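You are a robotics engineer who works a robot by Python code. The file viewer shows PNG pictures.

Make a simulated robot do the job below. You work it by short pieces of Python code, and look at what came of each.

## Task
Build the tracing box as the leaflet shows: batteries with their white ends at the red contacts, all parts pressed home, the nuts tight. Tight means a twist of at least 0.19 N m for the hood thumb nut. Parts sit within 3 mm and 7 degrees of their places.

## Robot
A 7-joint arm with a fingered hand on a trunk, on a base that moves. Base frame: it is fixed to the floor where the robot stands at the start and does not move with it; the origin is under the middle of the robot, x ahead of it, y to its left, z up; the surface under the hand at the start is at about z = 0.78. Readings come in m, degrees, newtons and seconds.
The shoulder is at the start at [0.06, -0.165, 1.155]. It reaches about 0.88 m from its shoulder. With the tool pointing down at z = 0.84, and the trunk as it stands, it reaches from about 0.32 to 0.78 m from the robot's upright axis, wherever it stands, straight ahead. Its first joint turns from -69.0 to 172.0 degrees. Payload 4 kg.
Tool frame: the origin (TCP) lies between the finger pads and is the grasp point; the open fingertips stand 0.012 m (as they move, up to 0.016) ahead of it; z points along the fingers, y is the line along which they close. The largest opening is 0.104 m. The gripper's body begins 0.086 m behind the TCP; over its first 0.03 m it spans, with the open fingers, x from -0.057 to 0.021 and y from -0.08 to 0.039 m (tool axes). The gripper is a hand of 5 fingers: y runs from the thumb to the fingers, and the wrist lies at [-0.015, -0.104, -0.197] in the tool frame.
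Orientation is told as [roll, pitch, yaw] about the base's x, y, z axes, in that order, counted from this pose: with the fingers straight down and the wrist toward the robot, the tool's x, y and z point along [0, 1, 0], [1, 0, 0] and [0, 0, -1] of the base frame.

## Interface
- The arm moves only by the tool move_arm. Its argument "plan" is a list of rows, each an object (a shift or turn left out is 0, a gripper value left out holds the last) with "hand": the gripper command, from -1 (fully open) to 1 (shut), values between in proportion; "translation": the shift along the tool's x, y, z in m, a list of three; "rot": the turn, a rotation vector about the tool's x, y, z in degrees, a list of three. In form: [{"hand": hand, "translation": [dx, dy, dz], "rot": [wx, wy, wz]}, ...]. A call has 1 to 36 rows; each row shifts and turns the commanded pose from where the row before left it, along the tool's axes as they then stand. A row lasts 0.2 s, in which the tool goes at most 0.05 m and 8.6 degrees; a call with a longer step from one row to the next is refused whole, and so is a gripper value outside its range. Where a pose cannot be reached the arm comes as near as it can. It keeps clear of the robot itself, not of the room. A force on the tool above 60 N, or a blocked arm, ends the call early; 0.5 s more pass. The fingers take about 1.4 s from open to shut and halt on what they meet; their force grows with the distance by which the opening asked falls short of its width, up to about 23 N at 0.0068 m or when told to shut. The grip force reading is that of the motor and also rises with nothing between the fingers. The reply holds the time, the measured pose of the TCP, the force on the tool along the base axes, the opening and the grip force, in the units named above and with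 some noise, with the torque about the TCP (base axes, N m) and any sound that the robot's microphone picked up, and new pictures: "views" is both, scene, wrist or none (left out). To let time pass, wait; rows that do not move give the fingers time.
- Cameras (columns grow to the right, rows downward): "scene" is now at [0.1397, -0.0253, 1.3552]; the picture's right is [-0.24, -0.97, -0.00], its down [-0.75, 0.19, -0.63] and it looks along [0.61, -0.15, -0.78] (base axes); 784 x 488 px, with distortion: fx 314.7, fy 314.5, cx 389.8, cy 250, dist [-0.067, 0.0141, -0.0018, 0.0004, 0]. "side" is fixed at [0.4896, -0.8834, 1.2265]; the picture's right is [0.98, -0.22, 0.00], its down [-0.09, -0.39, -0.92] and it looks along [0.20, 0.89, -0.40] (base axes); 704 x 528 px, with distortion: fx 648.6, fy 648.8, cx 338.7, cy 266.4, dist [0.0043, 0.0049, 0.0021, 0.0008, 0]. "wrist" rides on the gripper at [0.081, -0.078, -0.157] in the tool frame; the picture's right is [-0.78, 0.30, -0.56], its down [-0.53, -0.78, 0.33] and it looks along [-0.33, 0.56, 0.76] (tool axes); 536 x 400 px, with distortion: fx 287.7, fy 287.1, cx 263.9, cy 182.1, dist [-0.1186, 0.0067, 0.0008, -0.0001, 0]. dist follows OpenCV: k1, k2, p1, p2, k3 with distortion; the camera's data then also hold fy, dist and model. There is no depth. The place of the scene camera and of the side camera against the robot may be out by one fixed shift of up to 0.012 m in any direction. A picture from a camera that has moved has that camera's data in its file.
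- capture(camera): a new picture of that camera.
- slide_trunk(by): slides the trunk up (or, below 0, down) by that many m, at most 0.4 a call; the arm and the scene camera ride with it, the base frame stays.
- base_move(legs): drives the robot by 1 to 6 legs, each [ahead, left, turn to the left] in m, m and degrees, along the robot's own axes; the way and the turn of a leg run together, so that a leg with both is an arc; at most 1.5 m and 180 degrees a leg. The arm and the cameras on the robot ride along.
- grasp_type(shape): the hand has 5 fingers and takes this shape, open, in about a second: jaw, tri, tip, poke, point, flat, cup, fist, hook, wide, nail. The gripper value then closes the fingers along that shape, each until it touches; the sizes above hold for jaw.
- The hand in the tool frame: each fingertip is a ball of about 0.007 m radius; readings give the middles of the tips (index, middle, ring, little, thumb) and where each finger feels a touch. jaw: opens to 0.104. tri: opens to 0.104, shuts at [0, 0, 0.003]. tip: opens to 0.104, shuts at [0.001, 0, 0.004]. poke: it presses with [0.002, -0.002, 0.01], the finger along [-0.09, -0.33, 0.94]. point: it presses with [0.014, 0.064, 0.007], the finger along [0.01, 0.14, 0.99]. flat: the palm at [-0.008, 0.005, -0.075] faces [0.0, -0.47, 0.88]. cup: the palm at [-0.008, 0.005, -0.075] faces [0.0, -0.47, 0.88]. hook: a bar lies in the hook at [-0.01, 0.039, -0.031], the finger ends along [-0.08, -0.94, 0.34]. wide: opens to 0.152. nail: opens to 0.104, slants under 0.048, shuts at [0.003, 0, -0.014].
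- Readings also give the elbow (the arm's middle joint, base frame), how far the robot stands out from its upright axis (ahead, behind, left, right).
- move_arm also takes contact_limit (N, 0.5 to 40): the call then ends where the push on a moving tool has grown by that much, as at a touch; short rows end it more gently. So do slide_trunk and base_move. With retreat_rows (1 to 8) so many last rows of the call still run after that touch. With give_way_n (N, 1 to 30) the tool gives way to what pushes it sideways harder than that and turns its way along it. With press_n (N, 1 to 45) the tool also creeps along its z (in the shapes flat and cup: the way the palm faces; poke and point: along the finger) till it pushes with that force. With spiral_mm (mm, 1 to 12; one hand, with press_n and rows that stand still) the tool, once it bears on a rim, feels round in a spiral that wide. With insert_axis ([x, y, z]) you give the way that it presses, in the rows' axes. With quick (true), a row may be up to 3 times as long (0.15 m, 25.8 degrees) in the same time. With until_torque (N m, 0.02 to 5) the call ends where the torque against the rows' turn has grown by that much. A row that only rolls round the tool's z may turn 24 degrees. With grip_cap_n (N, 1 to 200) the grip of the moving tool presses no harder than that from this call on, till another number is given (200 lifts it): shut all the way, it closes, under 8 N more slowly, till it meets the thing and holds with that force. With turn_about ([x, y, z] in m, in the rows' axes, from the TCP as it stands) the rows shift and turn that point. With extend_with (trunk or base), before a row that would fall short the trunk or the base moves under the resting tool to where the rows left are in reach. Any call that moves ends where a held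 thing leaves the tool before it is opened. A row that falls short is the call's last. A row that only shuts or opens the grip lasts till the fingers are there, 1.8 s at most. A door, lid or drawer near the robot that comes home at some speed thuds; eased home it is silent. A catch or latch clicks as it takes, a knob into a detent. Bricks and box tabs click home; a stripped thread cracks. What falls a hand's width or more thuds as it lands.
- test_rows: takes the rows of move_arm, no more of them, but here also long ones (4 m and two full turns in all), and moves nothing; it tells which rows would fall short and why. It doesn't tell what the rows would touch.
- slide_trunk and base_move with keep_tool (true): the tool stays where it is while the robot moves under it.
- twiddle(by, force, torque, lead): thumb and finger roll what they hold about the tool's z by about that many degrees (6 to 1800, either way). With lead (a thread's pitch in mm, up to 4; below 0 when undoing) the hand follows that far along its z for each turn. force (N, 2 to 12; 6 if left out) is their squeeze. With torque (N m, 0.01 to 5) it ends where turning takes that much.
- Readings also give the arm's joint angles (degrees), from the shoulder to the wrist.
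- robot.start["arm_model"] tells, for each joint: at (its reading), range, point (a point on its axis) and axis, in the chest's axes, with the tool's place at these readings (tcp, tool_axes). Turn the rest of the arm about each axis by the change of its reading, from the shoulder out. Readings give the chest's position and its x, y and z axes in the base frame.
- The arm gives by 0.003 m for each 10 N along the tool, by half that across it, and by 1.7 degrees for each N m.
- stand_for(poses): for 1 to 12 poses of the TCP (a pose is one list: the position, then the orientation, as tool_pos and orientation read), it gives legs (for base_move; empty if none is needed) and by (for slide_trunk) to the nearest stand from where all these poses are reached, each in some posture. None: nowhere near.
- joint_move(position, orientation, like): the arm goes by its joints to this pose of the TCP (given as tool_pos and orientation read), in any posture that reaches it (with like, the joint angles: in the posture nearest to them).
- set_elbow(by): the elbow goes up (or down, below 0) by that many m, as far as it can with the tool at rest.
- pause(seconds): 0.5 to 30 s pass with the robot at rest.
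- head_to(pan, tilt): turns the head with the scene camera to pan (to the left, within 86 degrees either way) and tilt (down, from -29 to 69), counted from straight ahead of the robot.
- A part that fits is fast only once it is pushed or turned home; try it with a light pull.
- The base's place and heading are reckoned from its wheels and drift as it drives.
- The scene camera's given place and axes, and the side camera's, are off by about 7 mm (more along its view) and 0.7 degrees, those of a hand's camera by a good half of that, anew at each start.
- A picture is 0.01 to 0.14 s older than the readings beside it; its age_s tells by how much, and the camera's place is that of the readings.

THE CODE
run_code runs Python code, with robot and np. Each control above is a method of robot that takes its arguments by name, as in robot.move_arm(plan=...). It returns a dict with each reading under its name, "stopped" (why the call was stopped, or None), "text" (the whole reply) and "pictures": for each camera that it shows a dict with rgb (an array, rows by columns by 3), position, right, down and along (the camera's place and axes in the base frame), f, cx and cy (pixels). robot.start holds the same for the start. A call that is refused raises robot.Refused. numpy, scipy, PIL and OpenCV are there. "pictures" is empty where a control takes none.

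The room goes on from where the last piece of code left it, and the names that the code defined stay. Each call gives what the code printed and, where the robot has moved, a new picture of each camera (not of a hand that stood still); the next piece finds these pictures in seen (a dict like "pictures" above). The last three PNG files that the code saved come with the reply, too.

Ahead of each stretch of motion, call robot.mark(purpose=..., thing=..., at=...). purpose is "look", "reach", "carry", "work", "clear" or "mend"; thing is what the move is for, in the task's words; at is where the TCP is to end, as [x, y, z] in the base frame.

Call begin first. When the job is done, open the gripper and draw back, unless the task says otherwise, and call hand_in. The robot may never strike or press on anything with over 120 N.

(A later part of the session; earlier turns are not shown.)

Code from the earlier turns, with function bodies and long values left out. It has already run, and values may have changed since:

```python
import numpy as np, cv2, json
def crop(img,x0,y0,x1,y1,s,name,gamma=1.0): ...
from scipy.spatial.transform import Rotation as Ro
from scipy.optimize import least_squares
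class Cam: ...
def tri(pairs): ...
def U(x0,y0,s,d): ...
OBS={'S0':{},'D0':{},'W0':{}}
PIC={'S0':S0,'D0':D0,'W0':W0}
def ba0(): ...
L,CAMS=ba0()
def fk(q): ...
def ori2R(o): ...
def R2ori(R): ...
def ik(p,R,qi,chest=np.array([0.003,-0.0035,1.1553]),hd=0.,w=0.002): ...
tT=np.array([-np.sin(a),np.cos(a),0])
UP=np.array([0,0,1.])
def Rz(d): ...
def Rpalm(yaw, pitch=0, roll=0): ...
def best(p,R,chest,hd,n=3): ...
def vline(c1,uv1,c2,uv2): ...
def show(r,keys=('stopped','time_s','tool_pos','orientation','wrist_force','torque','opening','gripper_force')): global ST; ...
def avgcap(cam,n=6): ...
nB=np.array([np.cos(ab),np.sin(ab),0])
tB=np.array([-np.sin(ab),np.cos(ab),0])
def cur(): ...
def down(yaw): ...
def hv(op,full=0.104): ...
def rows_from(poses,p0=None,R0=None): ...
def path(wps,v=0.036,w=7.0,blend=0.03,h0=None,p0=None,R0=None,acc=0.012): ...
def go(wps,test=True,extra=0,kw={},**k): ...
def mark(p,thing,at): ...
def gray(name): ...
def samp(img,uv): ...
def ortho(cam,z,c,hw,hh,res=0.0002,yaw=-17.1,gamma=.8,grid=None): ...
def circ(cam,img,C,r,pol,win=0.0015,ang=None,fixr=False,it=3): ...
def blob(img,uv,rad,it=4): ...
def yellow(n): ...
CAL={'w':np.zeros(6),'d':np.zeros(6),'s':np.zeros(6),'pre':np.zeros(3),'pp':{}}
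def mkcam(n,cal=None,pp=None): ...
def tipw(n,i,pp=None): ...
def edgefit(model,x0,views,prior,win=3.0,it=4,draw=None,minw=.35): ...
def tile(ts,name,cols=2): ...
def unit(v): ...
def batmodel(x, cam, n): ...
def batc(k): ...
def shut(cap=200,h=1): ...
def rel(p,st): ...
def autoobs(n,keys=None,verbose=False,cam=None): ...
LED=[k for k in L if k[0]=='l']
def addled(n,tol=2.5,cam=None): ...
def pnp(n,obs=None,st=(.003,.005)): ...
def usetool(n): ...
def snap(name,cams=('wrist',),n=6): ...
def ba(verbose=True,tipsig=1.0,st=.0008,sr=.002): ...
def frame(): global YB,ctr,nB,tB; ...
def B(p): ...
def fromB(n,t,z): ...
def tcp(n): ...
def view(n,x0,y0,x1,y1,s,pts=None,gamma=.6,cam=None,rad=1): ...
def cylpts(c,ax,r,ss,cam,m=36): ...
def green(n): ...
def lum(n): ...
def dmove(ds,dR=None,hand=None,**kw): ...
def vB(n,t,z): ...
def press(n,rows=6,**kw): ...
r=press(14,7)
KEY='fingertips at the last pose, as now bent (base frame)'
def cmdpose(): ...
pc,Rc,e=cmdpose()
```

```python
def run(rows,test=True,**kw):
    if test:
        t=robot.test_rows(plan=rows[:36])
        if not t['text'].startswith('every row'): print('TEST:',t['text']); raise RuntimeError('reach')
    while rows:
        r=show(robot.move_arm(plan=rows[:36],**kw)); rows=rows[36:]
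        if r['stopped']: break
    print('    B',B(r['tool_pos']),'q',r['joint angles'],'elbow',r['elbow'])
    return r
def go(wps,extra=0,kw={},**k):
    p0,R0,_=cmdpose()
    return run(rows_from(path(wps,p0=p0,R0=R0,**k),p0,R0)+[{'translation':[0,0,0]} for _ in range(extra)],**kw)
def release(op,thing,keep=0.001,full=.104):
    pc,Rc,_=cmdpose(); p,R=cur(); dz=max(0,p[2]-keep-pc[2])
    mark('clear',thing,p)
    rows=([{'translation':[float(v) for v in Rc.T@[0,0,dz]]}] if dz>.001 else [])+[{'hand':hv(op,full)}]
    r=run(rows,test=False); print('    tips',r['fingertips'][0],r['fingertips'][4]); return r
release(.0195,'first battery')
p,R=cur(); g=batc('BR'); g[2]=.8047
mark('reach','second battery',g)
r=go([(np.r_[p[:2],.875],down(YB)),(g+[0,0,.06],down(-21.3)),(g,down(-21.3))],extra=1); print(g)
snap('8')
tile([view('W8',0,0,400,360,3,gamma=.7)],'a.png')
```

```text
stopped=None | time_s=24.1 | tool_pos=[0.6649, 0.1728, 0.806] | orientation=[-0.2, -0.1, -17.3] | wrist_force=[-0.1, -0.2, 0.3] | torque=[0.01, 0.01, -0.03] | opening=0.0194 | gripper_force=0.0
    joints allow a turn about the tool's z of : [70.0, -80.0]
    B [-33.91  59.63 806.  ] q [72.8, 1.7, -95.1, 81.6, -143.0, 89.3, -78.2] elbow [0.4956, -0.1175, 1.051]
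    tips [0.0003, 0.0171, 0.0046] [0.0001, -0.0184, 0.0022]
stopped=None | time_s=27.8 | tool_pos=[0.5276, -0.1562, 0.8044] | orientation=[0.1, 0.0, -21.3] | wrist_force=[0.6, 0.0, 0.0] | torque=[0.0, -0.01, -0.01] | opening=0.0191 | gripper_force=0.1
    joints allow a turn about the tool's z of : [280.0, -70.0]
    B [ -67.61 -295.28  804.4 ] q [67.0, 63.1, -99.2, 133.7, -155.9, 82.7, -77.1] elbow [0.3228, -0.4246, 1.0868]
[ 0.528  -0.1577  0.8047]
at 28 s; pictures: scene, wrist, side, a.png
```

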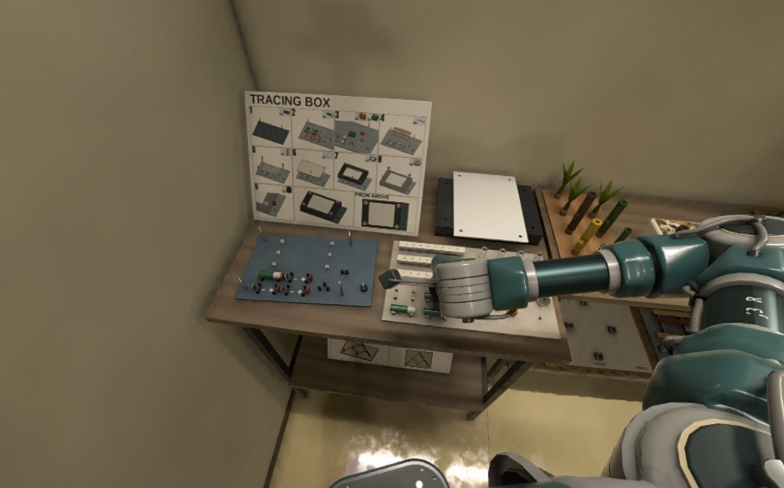

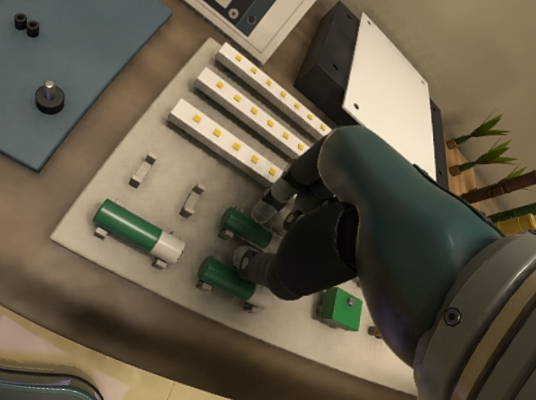

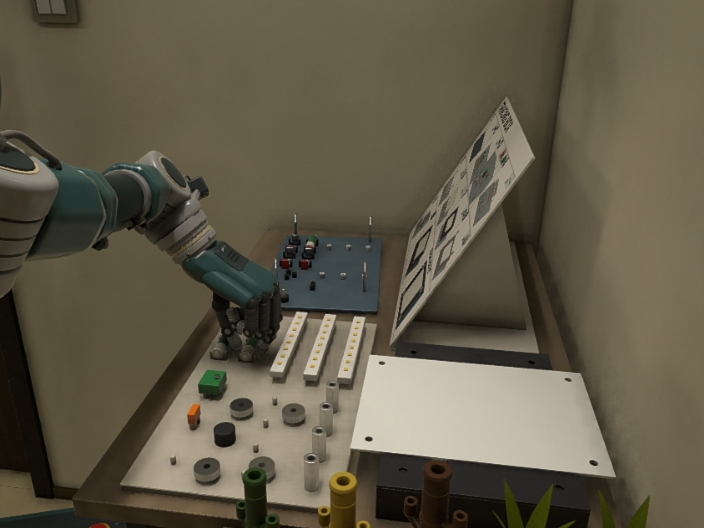

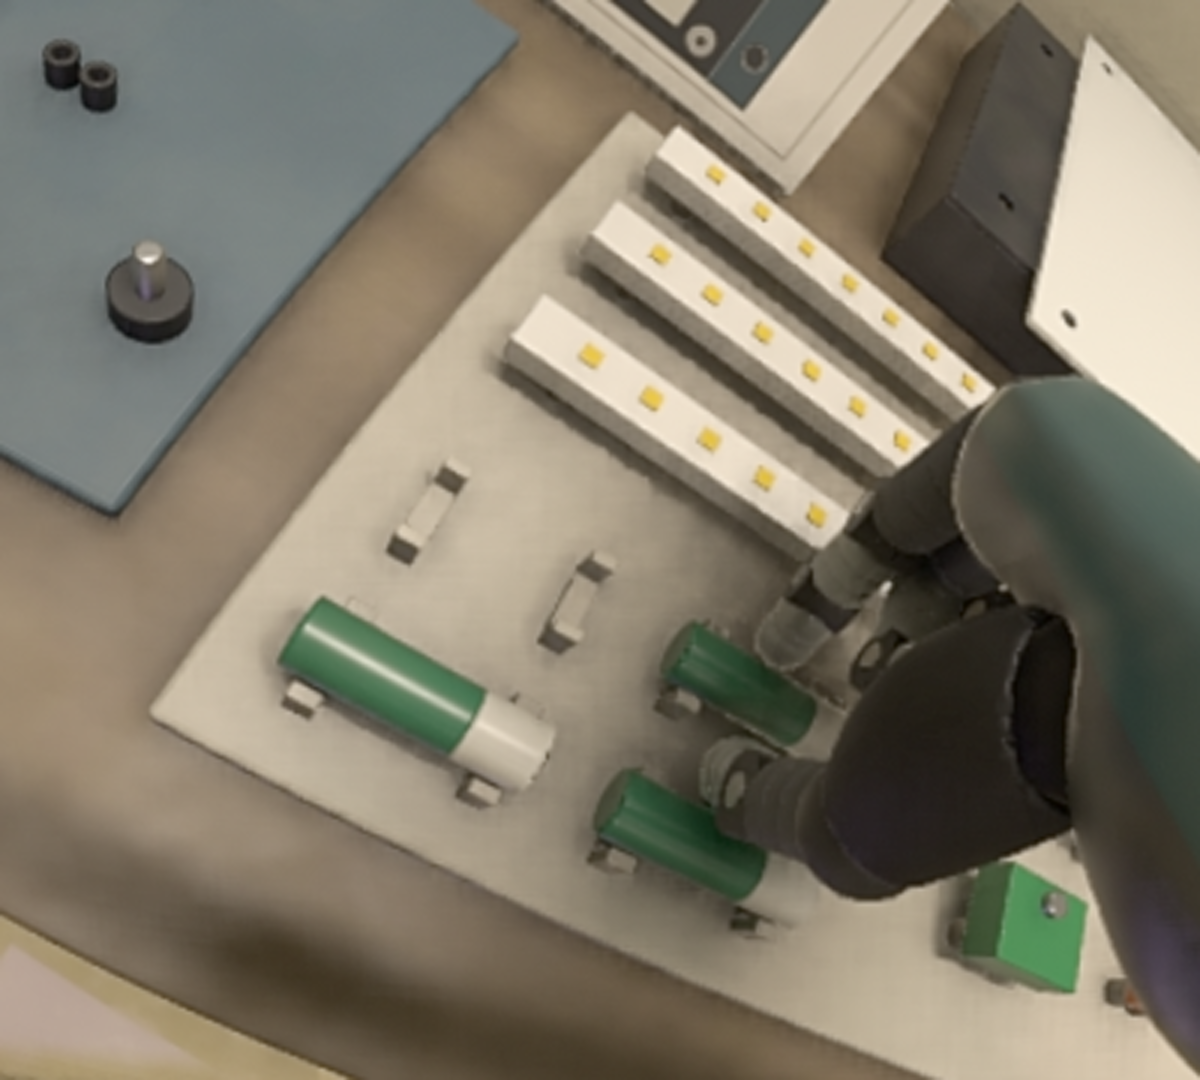

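```python
def patch(n,cam,P,hw,res=.0002):
    s=np.arange(-hw,hw+res/2,res); X=P+s[None,:,None]*np.array([1,0,0.])+s[:,None,None]*np.array([0,1,0.])
    uv=cam.proj(X.reshape(-1,3)).reshape(len(s),len(s),2).astype(np.float32)
    return cv2.remap(lumc(n),uv[...,0],uv[...,1],cv2.INTER_CUBIC)
_lc={}
def lumc(n):
    if n not in _lc: _lc[n]=PIC[n]['f32'].mean(2).astype(np.float32)
    return _lc[n]
MANUAL={n:set(OBS[n]) for n in OBS}
GONE=set()
def prad(k): return .0028 if k[0]=='t' or k=='shaft' else .0046 if k[0] in 'mp' else .0042 if k[0]=='s' else .0034
def track(n,cam,srch=.003,thr=.8):
    o={}
    for k in L:
        if k in GONE or not(k[:2] in('sL','sR','tF','tB','mF','mB','pF','pB','sp') or k in('shaft','g1','g2','g3','f1','f2','n1','n2','n3','n4','dFL','dFR','dBL','dBR','hFL','hBL','hFR','hBR')): continue
        uv=cam.proj(L[k])[0]
        if (L[k]-cam.t)@cam.R[:,2]<.05 or not(7<uv[0]<529 and 7<uv[1]<393): continue
        d=unit(L[k]-cam.t); refs=[m for m in MANUAL if m[0]=='W' and m!=n and k in MANUAL[m] and k in OBS[m]]
        if not refs: continue
        m=min(refs,key=lambda m:np.linalg.norm(unit(L[k]-mkcam(m).t)-d)+2*np.linalg.norm(L[k]-mkcam(m).t))
        cm=mkcam(m); T=patch(m,cm,cm.onz(OBS[m][k],L[k][2]),prad(k)); I=patch(n,cam,L[k],prad(k)+srch)
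        h=T.shape[0]; yy,xx=np.mgrid[:h,:h]-(h-1)/2; M=((xx**2+yy**2)<=(h/2)**2).astype(np.float32)
        C=np.nan_to_num(cv2.matchTemplate(I,T,cv2.TM_CCOEFF_NORMED,mask=M)); j,i=np.unravel_index(C.argmax(),C.shape)
        if C.max()<thr or min(i,j)==0 or max(i,j)==C.shape[0]-1: continue
        di=.5*(C[j,i-1]-C[j,i+1])/(C[j,i-1]-2*C[j,i]+C[j,i+1]); dj=.5*(C[j-1,i]-C[j+1,i])/(C[j-1,i]-2*C[j,i]+C[j+1,i]); c0=(C.shape[0]-1)/2
        o[k]=cam.proj(L[k]+np.array([i+di-c0,j+dj-c0,0])*.0002)[0]
    led=autoobs(n,[k for k in LED if k not in GONE],cam=cam)
    o.update({k:v for k,v in led.items() if np.linalg.norm(v-cam.proj(L[k])[0])<srch*1500})
    return o
def pnp(n,obs=None,st=(.0015,.003)):
    obs=obs or OBS[n]; ks=[k for k in obs if k in L]; X=np.array([L[k] for k in ks]); uv=np.array([obs[k] for k in ks]); x=np.zeros(6)
    for loss in('soft_l1','cauchy'):
        o=least_squares(lambda p:np.r_[((mkcam(n,pp=p).proj(X)-uv)/.25).ravel(),p[:3]/st[0],p[3:]/st[1]],x,loss=loss,f_scale=2,x_scale=.001); x=o.x
    return o.x,np.median(abs(o.fun[:-6]))*.25
def reg(n,extra={}):
    CAL['pp'].pop(n,None)
    for srch in(.004,.0016):
        o=track(n,mkcam(n),srch); o.update(extra); CAL['pp'][n],e=pnp(n,o)
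    cam=mkcam(n); bad=[k for k in o if k in L and np.linalg.norm(cam.proj(L[k])[0]-o[k])>1.0]
    OBS[n]={k:v for k,v in o.items() if k not in bad}; MANUAL[n]=set(extra)
    p,R=tcp(n); print(n,'used',[k for k in OBS[n] if k[0]!='l'],'+led',sum(k[0]=='l' for k in OBS[n]),'bad',bad,'res',round(e,2),'pp',(CAL['pp'][n]*1e3).round(1),'tcpB',B(p),R2ori(R).round(2))
    return p,R
for n in ['W4','W6','W7','W8']:
    if n=='W6': GONE|={'mBL','pBL'}
    reg(n)
shut(); snap('9'); p9,R9=reg('W9'); cb=R9.T@(batc('BR')-p9); print('in hand',cb*1e3)
hov=fromB(-33.4,-3.6,826)
mark('carry','second battery',fromB(-33.4,-3.6,805))
p,R=cur()
r=go([(p+[0,0,.062],down(-21.3)),(hov+[0,0,.04],down(YB)),(hov,down(YB))],extra=1)
snap('10',('wrist','side')); p,R=reg('W10'); c=p+R@(cb+[0,0,.0005]); ax=R@R9.T@tT; print(B(c))
tile([view('W9',205,195,285,255,8,cylpts(batc('BR'),tT,.007,[.025,-.01],mkcam('W9'))),view('W10',205,195,285,255,8,cylpts(c,ax,.007,[.025,-.01],mkcam('W10'))),view('W10',205,195,285,255,8),view('D10',285,222,325,255,16,cylpts(c,ax,.007,[.025,-.025],mkcam('D10')))],'a.png')
```

```text
W4 used ['dBL', 'hBL', 'sR1', 'sR2', 'shaft', 'tFR', 'f1', 'f2', 'g2', 'g3'] +led 6 bad [] res 0.05 pp [-0.7 -0.7 -0.7 -0.4  0.8  1.7] tcpB [ -62.56 -230.36  806.26] [ -0.24  -0.27 -21.4 ]
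W6 used ['hBL', 'n2', 'sL2', 'sL3', 'tFL', 'mFL', 'pFL', 'mFR', 'pFR', 'g1', 'g2', 'g3'] +led 0 bad [] res 0.09 pp [-0.   0.3  0.2  0.1 -1.   0.7] tcpB [-33.19  57.31 812.23] [ -0.28  -0.05 -17.26]
W7 used ['n1', 'sL2', 'sL3', 'tFL', 'mFL', 'pFL', 'mFR', 'pFR', 'g1', 'g2', 'g3'] +led 0 bad [] res 0.09 pp [-1.2 -0.9  0.5 -1.2 -1.5  1.6] tcpB [-32.87  57.86 806.85] [ -0.04  -0.3  -17.31]
W8 used ['dBL', 'dFL', 'hBL', 'hFR', 'shaft', 'f1', 'f2'] +led 18 bad [] res 0.06 pp [-0.8  0.3  0.4  3.6  2.9  5.4] tcpB [ -68.49 -295.21  804.81] [  0.23   0.23 -20.99]
stopped=None | time_s=29.1 | tool_pos=[0.5277, -0.1562, 0.8046] | orientation=[0.1, 0.0, -21.3] | wrist_force=[1.2, 0.0, -0.4] | torque=[-0.02, -0.04, -0.02] | opening=0.0076 | gripper_force=22.5
    mean force : [0.53, 0.0, 0.38]
    touch : [[0.0006, 0.0079, 0.0033], None, None, None, [-0.0001, -0.007, 0.0032]]
    joints allow a turn about the tool's z of : [280.0, -70.0]
   tips [0.0005, 0.0113, 0.0036] [0.0006, -0.0109, 0.002]
W9 used ['dBL', 'dFL', 'hBL', 'hFR', 'shaft', 'f1', 'f2'] +led 18 bad [] res 0.06 pp [-0.8  0.3  0.   2.9  2.4  4.8] tcpB [ -68.39 -295.24  804.64] [  0.2    0.19 -21.03]
in hand [-1.267   1.6722  3.5398]
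stopped=None | time_s=32.7 | tool_pos=[0.6474, 0.1125, 0.825] | orientation=[0.3, 0.1, -17.3] | wrist_force=[0.6, -0.3, -0.2] | torque=[0.0, 0.0, -0.02] | opening=0.0072 | gripper_force=22.8
    touch : [[0.0005, 0.007, 0.0045], None, None, None, [0.0015, -0.0064, 0.0034]]
    joints allow a turn about the tool's z of : [270.0, -80.0]
    B [-32.76  -3.15 825.  ] q [74.7, 12.7, -94.8, 96.3, -142.1, 92.1, -76.3] elbow [0.4922, -0.1865, 1.0626]
W10 used ['hBL', 'sL2', 'sL3', 'shaft', 'tFL', 'mFL', 'pFL', 'mFR', 'pFR', 'mBR', 'g1', 'g3'] +led 0 bad [] res 0.13 pp [-0.3 -1.   0.8  1.5 -1.4  1.6] tcpB [-32.75  -4.22 825.85] [  0.41   0.05 -17.21]
[-31.08  -5.46 821.8 ]
at 33 s; pictures: scene, wrist, side, a.png
```

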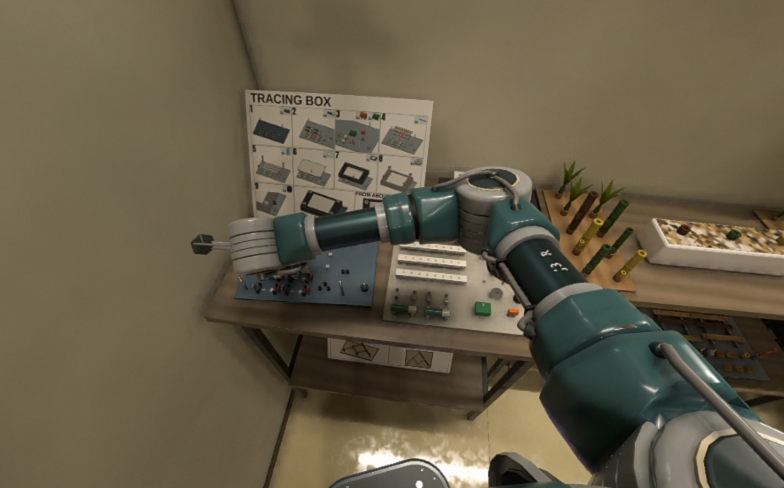

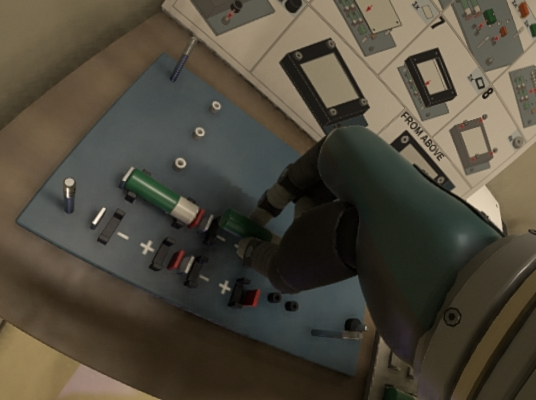

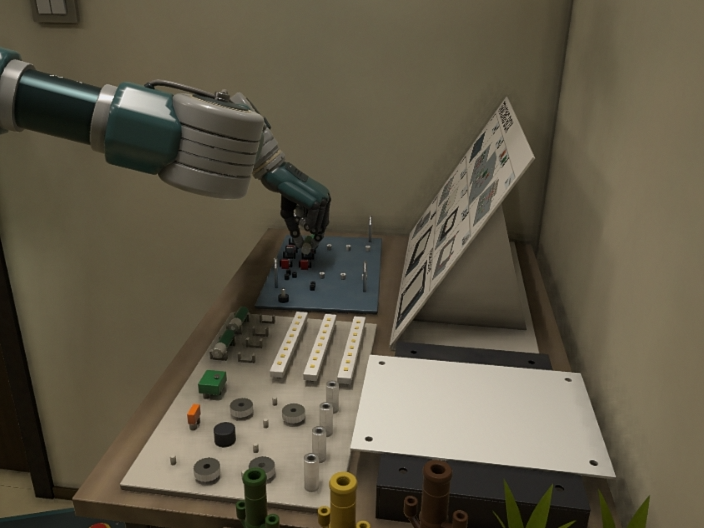

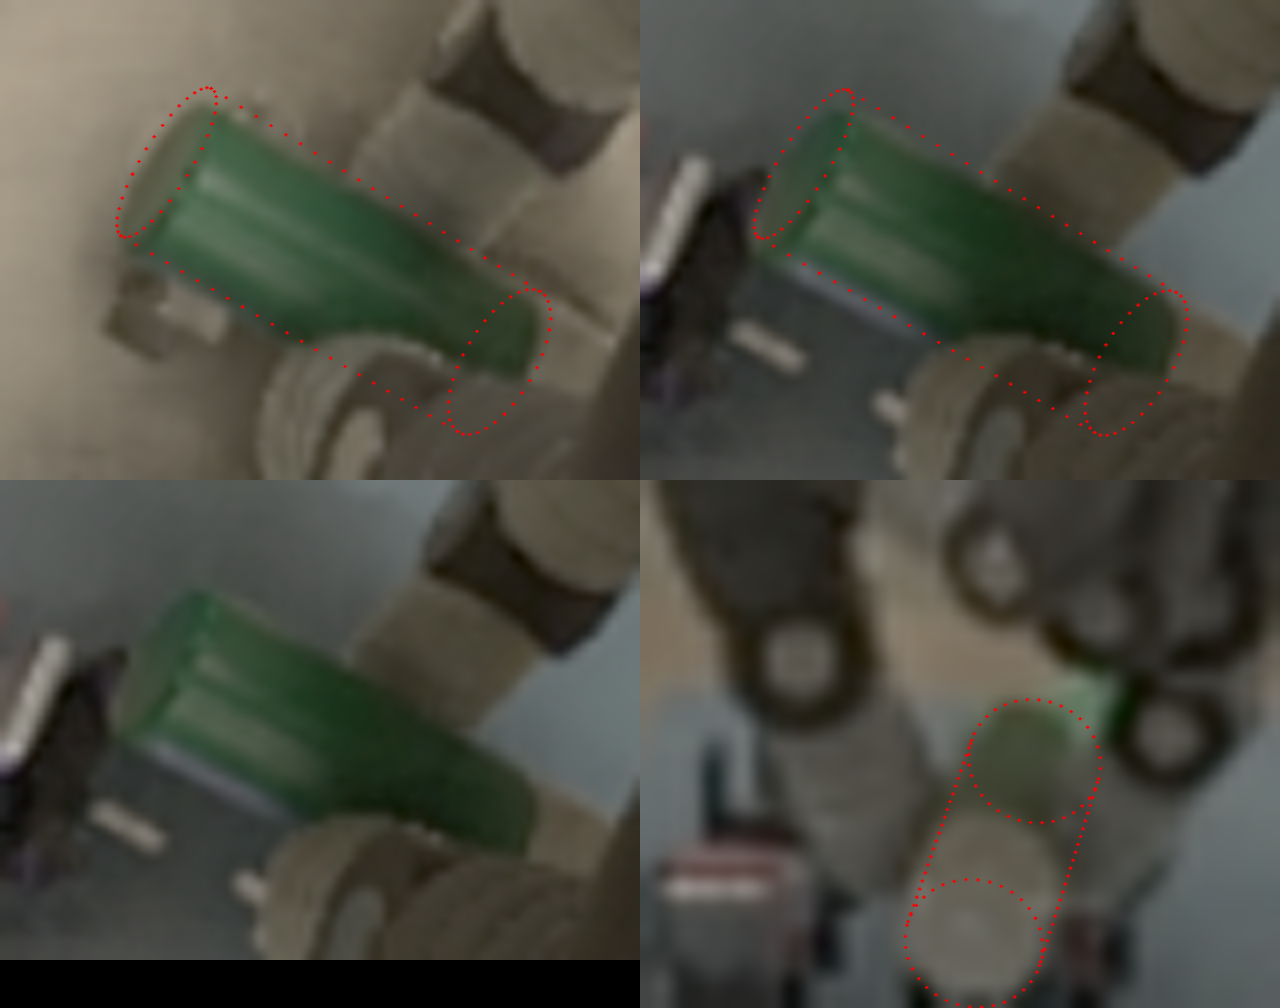

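```python
mask=np.zeros((400,536),np.uint8)
cv2.fillPoly(mask,[np.array([(318,150),(326,128),(350,122),(385,135),(505,230),(536,228),(536,400),(412,400),(408,365),(385,345),(356,282),(300,302),(278,300),(266,285),(243,275),(275,250),(290,222),(268,205),(285,170)])],1); HM=mask
_tr=track
def track(n,cam,srch=.003,thr=.8):
    o=_tr(n,cam,srch,thr); G=lumc(n); out={}
    for k,uv in o.items():
        i,j=int(round(uv[0])),int(round(uv[1]))
        if not(0<=i<536 and 0<=j<400) or HM[j,i]: continue
        if G[max(j-3,0):j+4,max(i-3,0):i+4].std()<4: continue
        out[k]=uv
    return out
for n in ['W6','W7','W10']:
    for k in ['hBL','n1','n2']: OBS[n].pop(k,None)
OBS['W8'].pop('hFR',None); OBS['W9'].pop('hFR',None)
r=dmove([vB(-1.2,1.6,-4)]+[vB(0,0,-3)]*6,contact_limit=4)
zb=r['tool_pos'][2]-.004; print('battery axis',zb)
if zb<.8085:
    mark('work','second battery',fromB(-33.4,-3.6,804)); r=press(14,6)
snap('11',('wrist','side'))
tile([view('W11',185,175,305,275,6),view('D11',280,225,330,270,13)],'a.png')
```

```text
stopped=stopped in row 7: the force on the tool changed by as much as was asked; the commanded pose now lies on the row's line, as far along as the tool got | time_s=34.7 | tool_pos=[0.6474, 0.1129, 0.8113] | orientation=[0.5, -0.1, -17.3] | wrist_force=[-0.3, -0.3, 1.9] | torque=[0.09, -0.02, -0.01] | opening=0.0072 | gripper_force=23.2
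    touch : [[0.0012, 0.0066, 0.0046], None, None, None, [0.0009, -0.0071, 0.0035]]
    joints allow a turn about the tool's z of : [270.0, -80.0]
    stopped in row 7 : the force on the tool changed by as much as was asked; the commanded pose now lies on the row's line, as far along as the tool got
    B [-32.88  -2.77 811.3 ] tips [0.0005, 0.0113, 0.0036] [0.0014, -0.0115, 0.003]
battery axis 0.8073
stopped=None | time_s=36.1 | tool_pos=[0.6462, 0.1144, 0.808] | orientation=[0.6, -0.3, -17.4] | wrist_force=[-1.8, -3.0, 14.1] | torque=[0.05, -0.08, 0.03] | opening=0.0076 | gripper_force=23.2
    mean force : [-2.11, -2.74, 10.53]
    touch : [[0.0012, 0.0073, 0.0045], None, None, None, [0.0002, -0.0077, 0.0028]]
    joints allow a turn about the tool's z of : [300.0, -80.0]
    B [-34.47  -1.69 808.  ] tips [0.0005, 0.0113, 0.0036] [0.0003, -0.0112, 0.003]
at 36 s; pictures: scene, wrist, side, a.png
```

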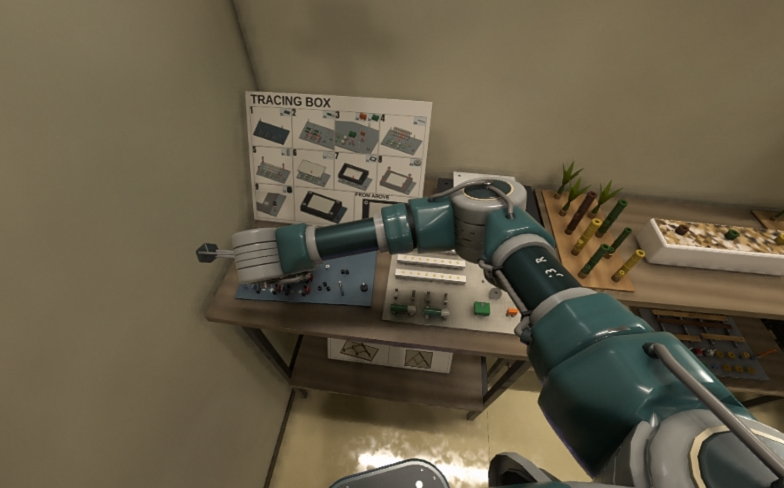

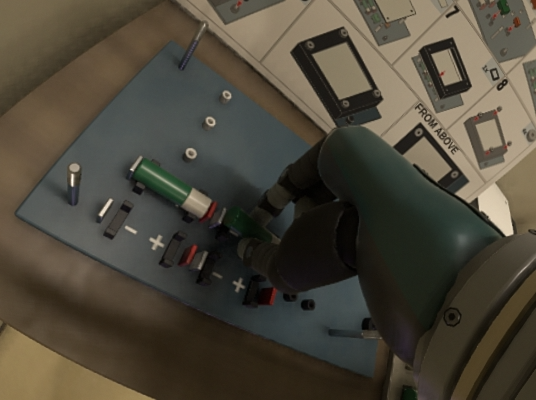

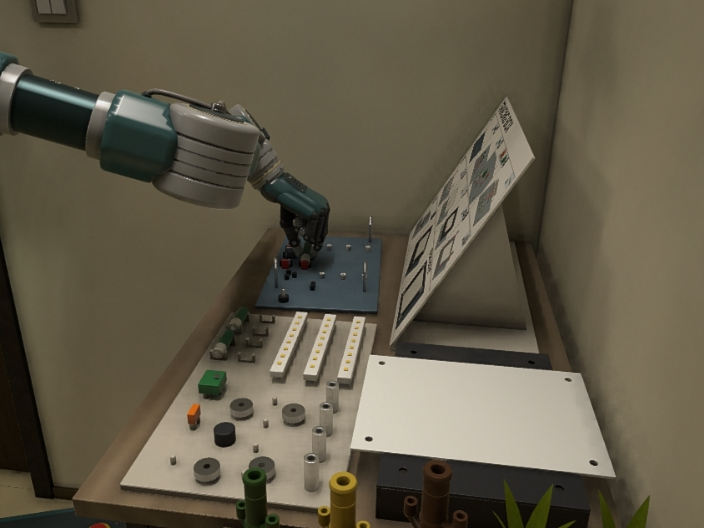

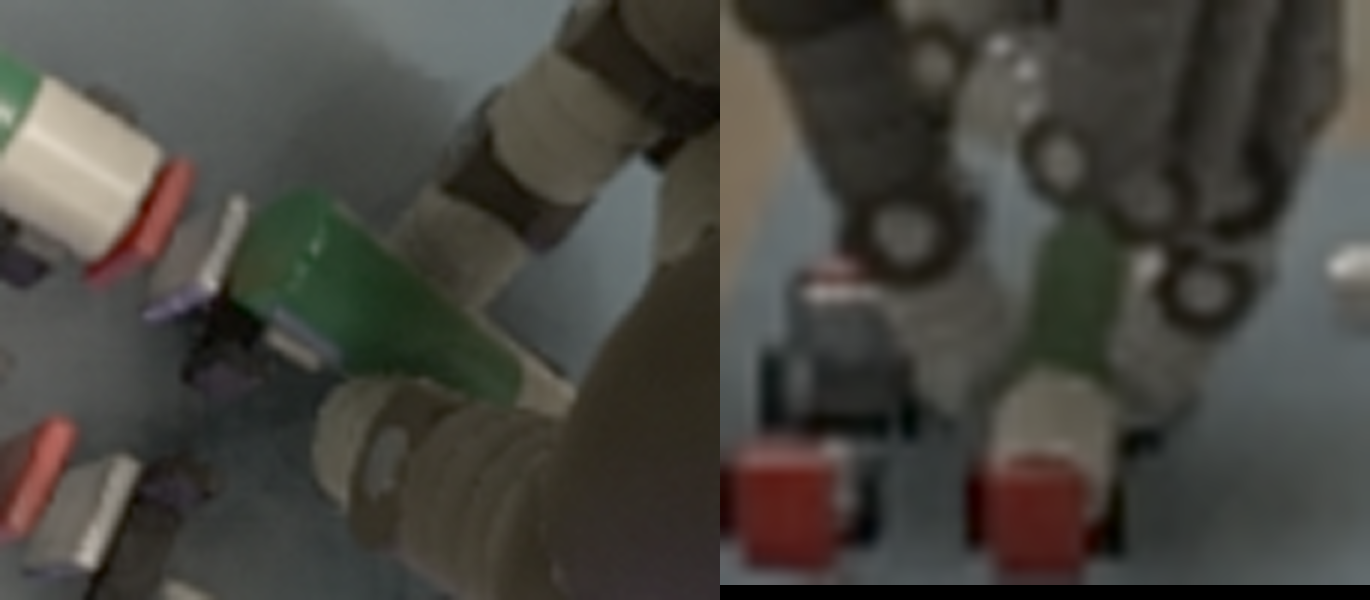

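```python
p,R=reg('W11')
x0=np.r_[fromB(-33.4,57.9+7.5,800),np.radians(YB),0,.007,.0175]
x,e=edgefit(batmodel,x0,[(n,mkcam(n),green(n),1) for n in['W10','W11']],[.003,.003,.001,.05,.002,.001,.002]); print(B(x[:3]),np.degrees(x[3]),x[5:],e)
x0=np.r_[fromB(-33.4,-3.5+7.5,806),np.radians(YB),.2,.0068,.0172]
y,e=edgefit(batmodel,x0,[(n,mkcam(n),green(n),1) for n in['W11','D11']],[.003,.003,.003,.05,.2,.0003,.0003],win=4,it=6); print(B(y[:3]),np.degrees(y[3:5]),y[5:],e)
ax=np.array([-np.sin(y[3])*np.cos(y[4]),np.cos(y[3])*np.cos(y[4]),np.sin(y[4])]); c=y[:3]-ax*.0075; print('centre',B(c),'green bottom',B(c+ax*.025+.007*np.cross(ax,nB)))
tile([view('W11',115,140,285,255,7,np.vstack([cylpts(x[:3]-tB*.0075,tB,.007,[.025,-.01,-.025],mkcam('W11')),cylpts(c,ax,.007,[.025,-.01,-.025],mkcam('W11'))])),ortho(mkcam('W11'),.8045,fromB(-50,30,0),.07,.03,.000125,YB,.6)],'a.png',1)
print(B(cmdpose()[0]))
```

```text
W11 used ['hBL', 'sL2', 'sL3', 'tFL', 'mFL', 'pFL', 'mFR', 'pFR', 'g3'] +led 0 bad [] res 0.1 pp [-0.  -1.1  0.4  2.   0.6  3. ] tcpB [-34.15  -2.74 808.44] [  0.7   -0.23 -17.23]
[-32.73  65.87 800.07] -17.562968525647687 [0.0065 0.0174] 0.15655200640184389
[-33.58   3.8  808.9 ] [-17.1884  14.1815] [0.0058 0.0172] 0.11560567724112386
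centre [-33.57  -3.47 807.06] green bottom [-33.59  22.48 806.4 ]
[-34.61  -2.16 801.25]
at 36 s; pictures: scene, wrist, side, a.png
```

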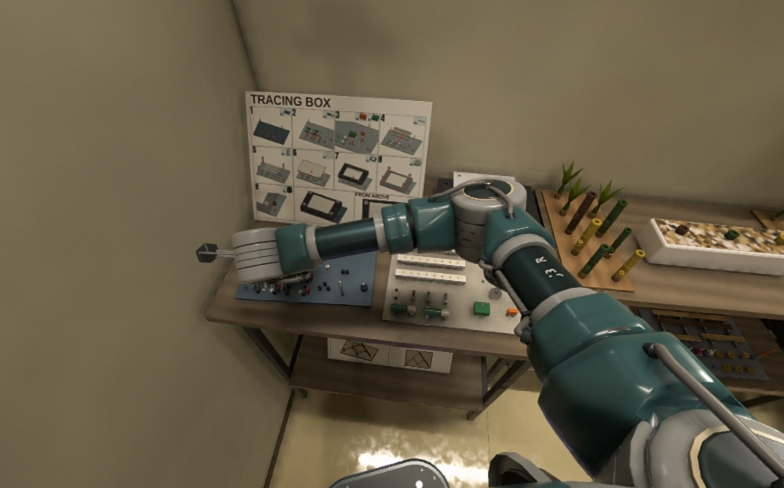

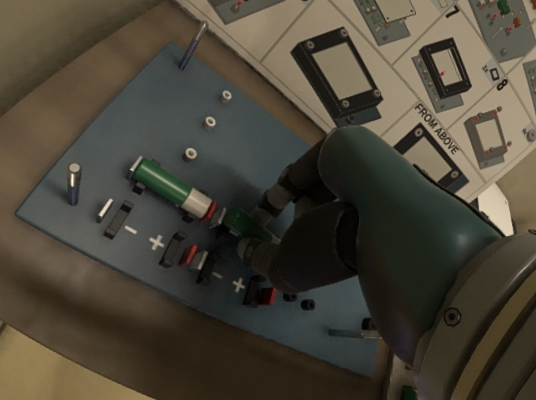

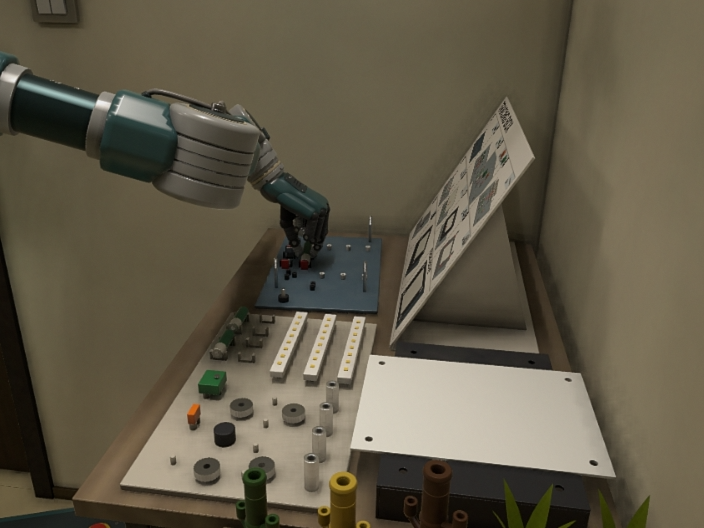

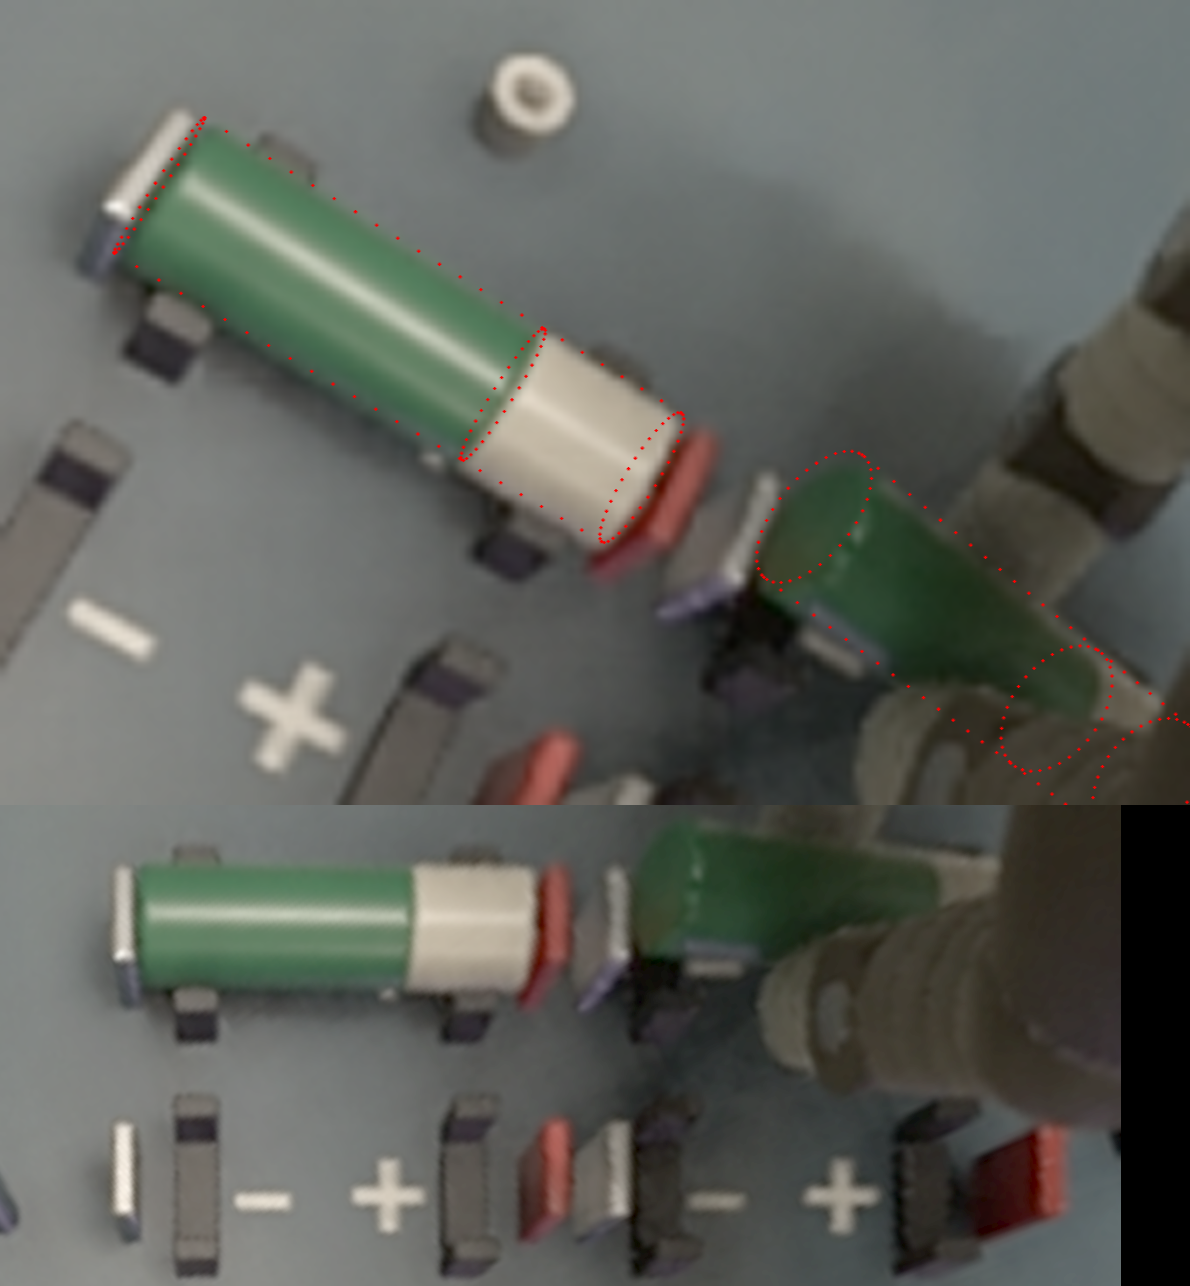

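```python
pc,Rc,_=cmdpose()
Q=Ro.from_rotvec(nB*np.radians(-13)).as_matrix()
mark('mend','second battery',fromB(-33.8,-3,820))
p1=fromB(-34,-2.2,809); p2=fromB(-33.6,-2.4,820)
poses=[(p1,Rc,None)]+[(p1+(p2-p1)*u,Ro.from_rotvec(nB*np.radians(-13*w)).as_matrix()@Rc,None) for u,w in[(.35,.15),(.7,.5),(.9,.85),(1,1)]]
r=run(rows_from(poses,pc,Rc)+[{'translation':[0,0,0]}])
snap('12',('wrist','side')); p,R=reg('W12')
def batfit(n,c0,pitch=0,zs=.0006):
    x0=np.r_[c0+tB*.0075,np.radians(YB),pitch,.0066,.0173]
    vs=[('W'+n,mkcam('W'+n),green('W'+n),1)]
    if 'D'+n in PIC: vs.append(('D'+n,mkcam('D'+n),green('D'+n),1))
    y,e=edgefit(batmodel,x0,vs,[.002,.002,zs,.03,.1,.0001,.0001],win=4,it=6)
    ax=np.array([-np.sin(y[3])*np.cos(y[4]),np.cos(y[3])*np.cos(y[4]),np.sin(y[4])]); c=y[:3]-ax*.0075; print('centre',B(c),'yaw,pitch',np.degrees(y[3:5]),y[5:],round(e,2)); return c,ax
tc=np.mean([t for t in ST['touch'] if t is not None],0); print('touch',B(p+R@tc))
c,ax=batfit('12',p+R@(tc*[0,1,1]+[-.001,0,0]))
tile([view('W12',185,175,305,275,6,cylpts(c,ax,.007,[.025,-.01],mkcam('W12'))),view('D12',280,220,330,265,13,cylpts(c,ax,.007,[.025,-.025],mkcam('D12'))),view('W12',185,175,305,275,6),view('D12',280,220,330,265,13)],'a.png')
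```

```text
stopped=None | time_s=37.6 | tool_pos=[0.6474, 0.1121, 0.8202] | orientation=[-13.0, 0.2, -17.3] | wrist_force=[-0.3, 0.7, -0.7] | torque=[0.0, 0.01, -0.02] | opening=0.0075 | gripper_force=22.5
    touch : [[0.0018, 0.0069, 0.0036], None, None, None, [0.0012, -0.0069, 0.0026]]
    joints allow a turn about the tool's z of : [80.0, -80.0]
    B [-32.65  -3.53 820.2 ] q [76.2, 4.7, -97.2, 86.5, -137.8, 99.6, -83.6] elbow [0.498, -0.139, 1.0706]
W12 used ['sL2', 'sL3', 'tFL', 'mFL', 'pFL', 'mFR', 'pFR', 'mBR', 'pBR', 'g1', 'g3'] +led 0 bad [] res 0.1 pp [-1.2  0.6  1.  -2.9 -0.6  0.4] tcpB [-34.   -3.3 821.2] [-13.15   0.12 -17.28]
touch [-34.    -2.55 817.84]
centre [-32.72  -4.38 817.64] yaw,pitch [-16.6584  -5.1712] [0.0063 0.0173] 0.15
at 38 s; pictures: scene, wrist, side, a.png
```

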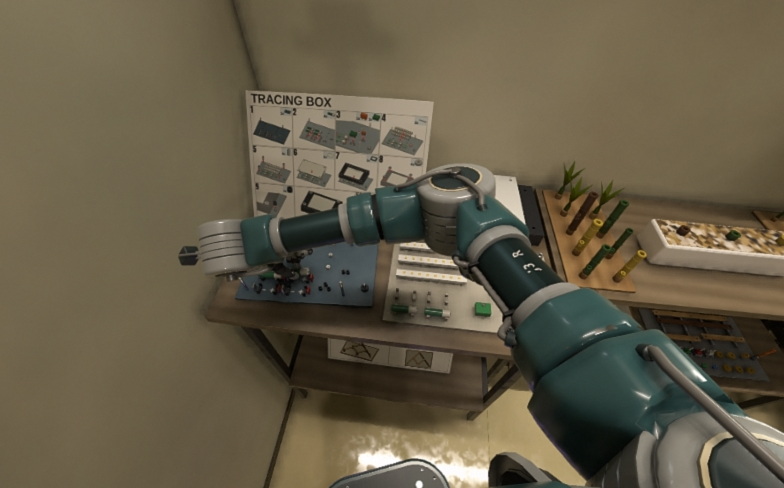

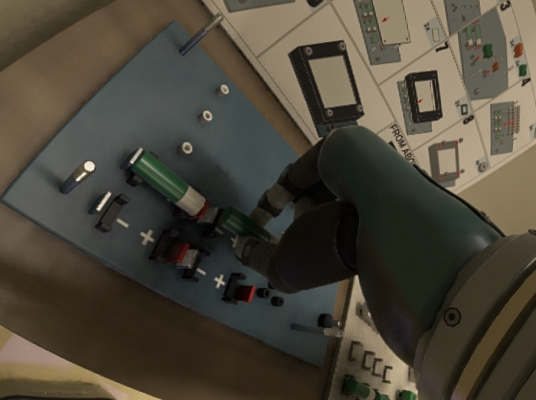

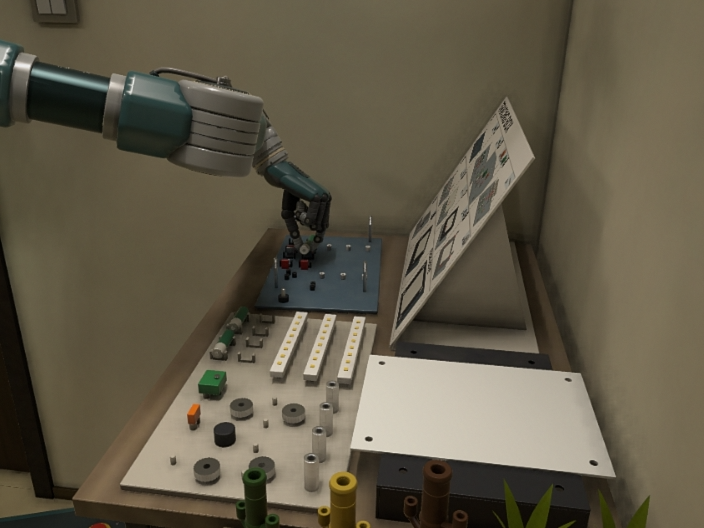

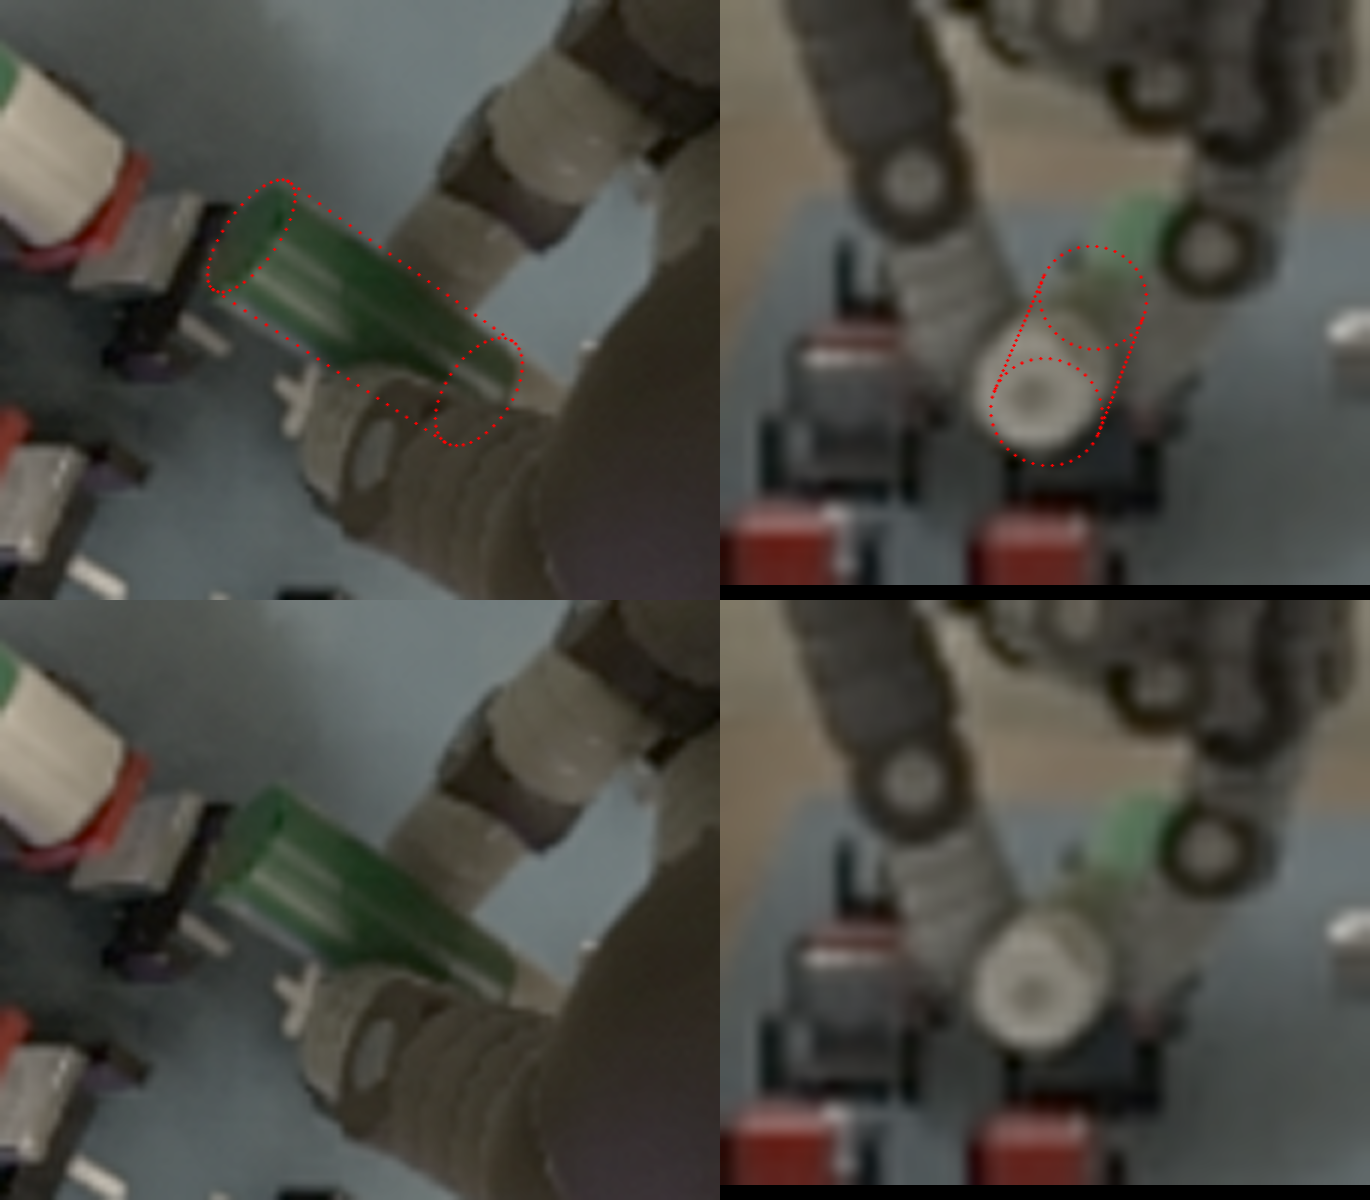

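```python
def batends(n,uvW,uvD):
    p,R=tcp('W'+n); st=PIC['W'+n]['st']; tc=p+R@np.mean([t for t in st['touch'] if t is not None],0)
    def un(x): return x[:3],np.array([-np.sin(x[3])*np.cos(x[4]),np.cos(x[3])*np.cos(x[4]),np.sin(x[4])])
    def f(x):
        c,ax=un(x); d=tc-c; d-=ax*(d@ax)
        return np.r_[(mkcam('W'+n).proj(c+ax*.025)[0]-uvW)/.5,(mkcam('D'+n).proj(c-ax*.025)[0]-uvD)/.3,d/.0006,(x[3]-np.radians(YB))/.02]
    o=least_squares(f,np.r_[tc,np.radians(YB),0],x_scale=.001); c,ax=un(o.x)
    print('centre',B(c),'yaw,pitch',np.degrees(o.x[3:]),'green',B(c+ax*.025),'white',B(c-ax*.025),o.fun.round(1)); return c,ax
c,ax=batends('12',np.array([225.,215.]),np.array([280+(1036-720)/13-.5,220+388/13-.5]))
tile([view('W12',205,195,285,255,9,cylpts(c,ax,.007,[.025,-.01],mkcam('W12'))),view('D12',290,230,322,262,17,cylpts(c,ax,.007,[.025,-.025],mkcam('D12'))),view('W12',205,195,285,255,9)],'a.png')
print(B(cmdpose()[0]))
```

```text
centre [-33.7   -4.5  818.43] yaw,pitch [-17.4046 -10.2837] green [-33.62  20.1  813.97] white [-33.78 -29.1  822.9 ] [-0.2  0.2 -0.1  0.1 -0.5  0.1 -0.4 -0.2]
[-33.55  -2.37 820.05]
at 38 s; pictures: scene, wrist, side, a.png
```

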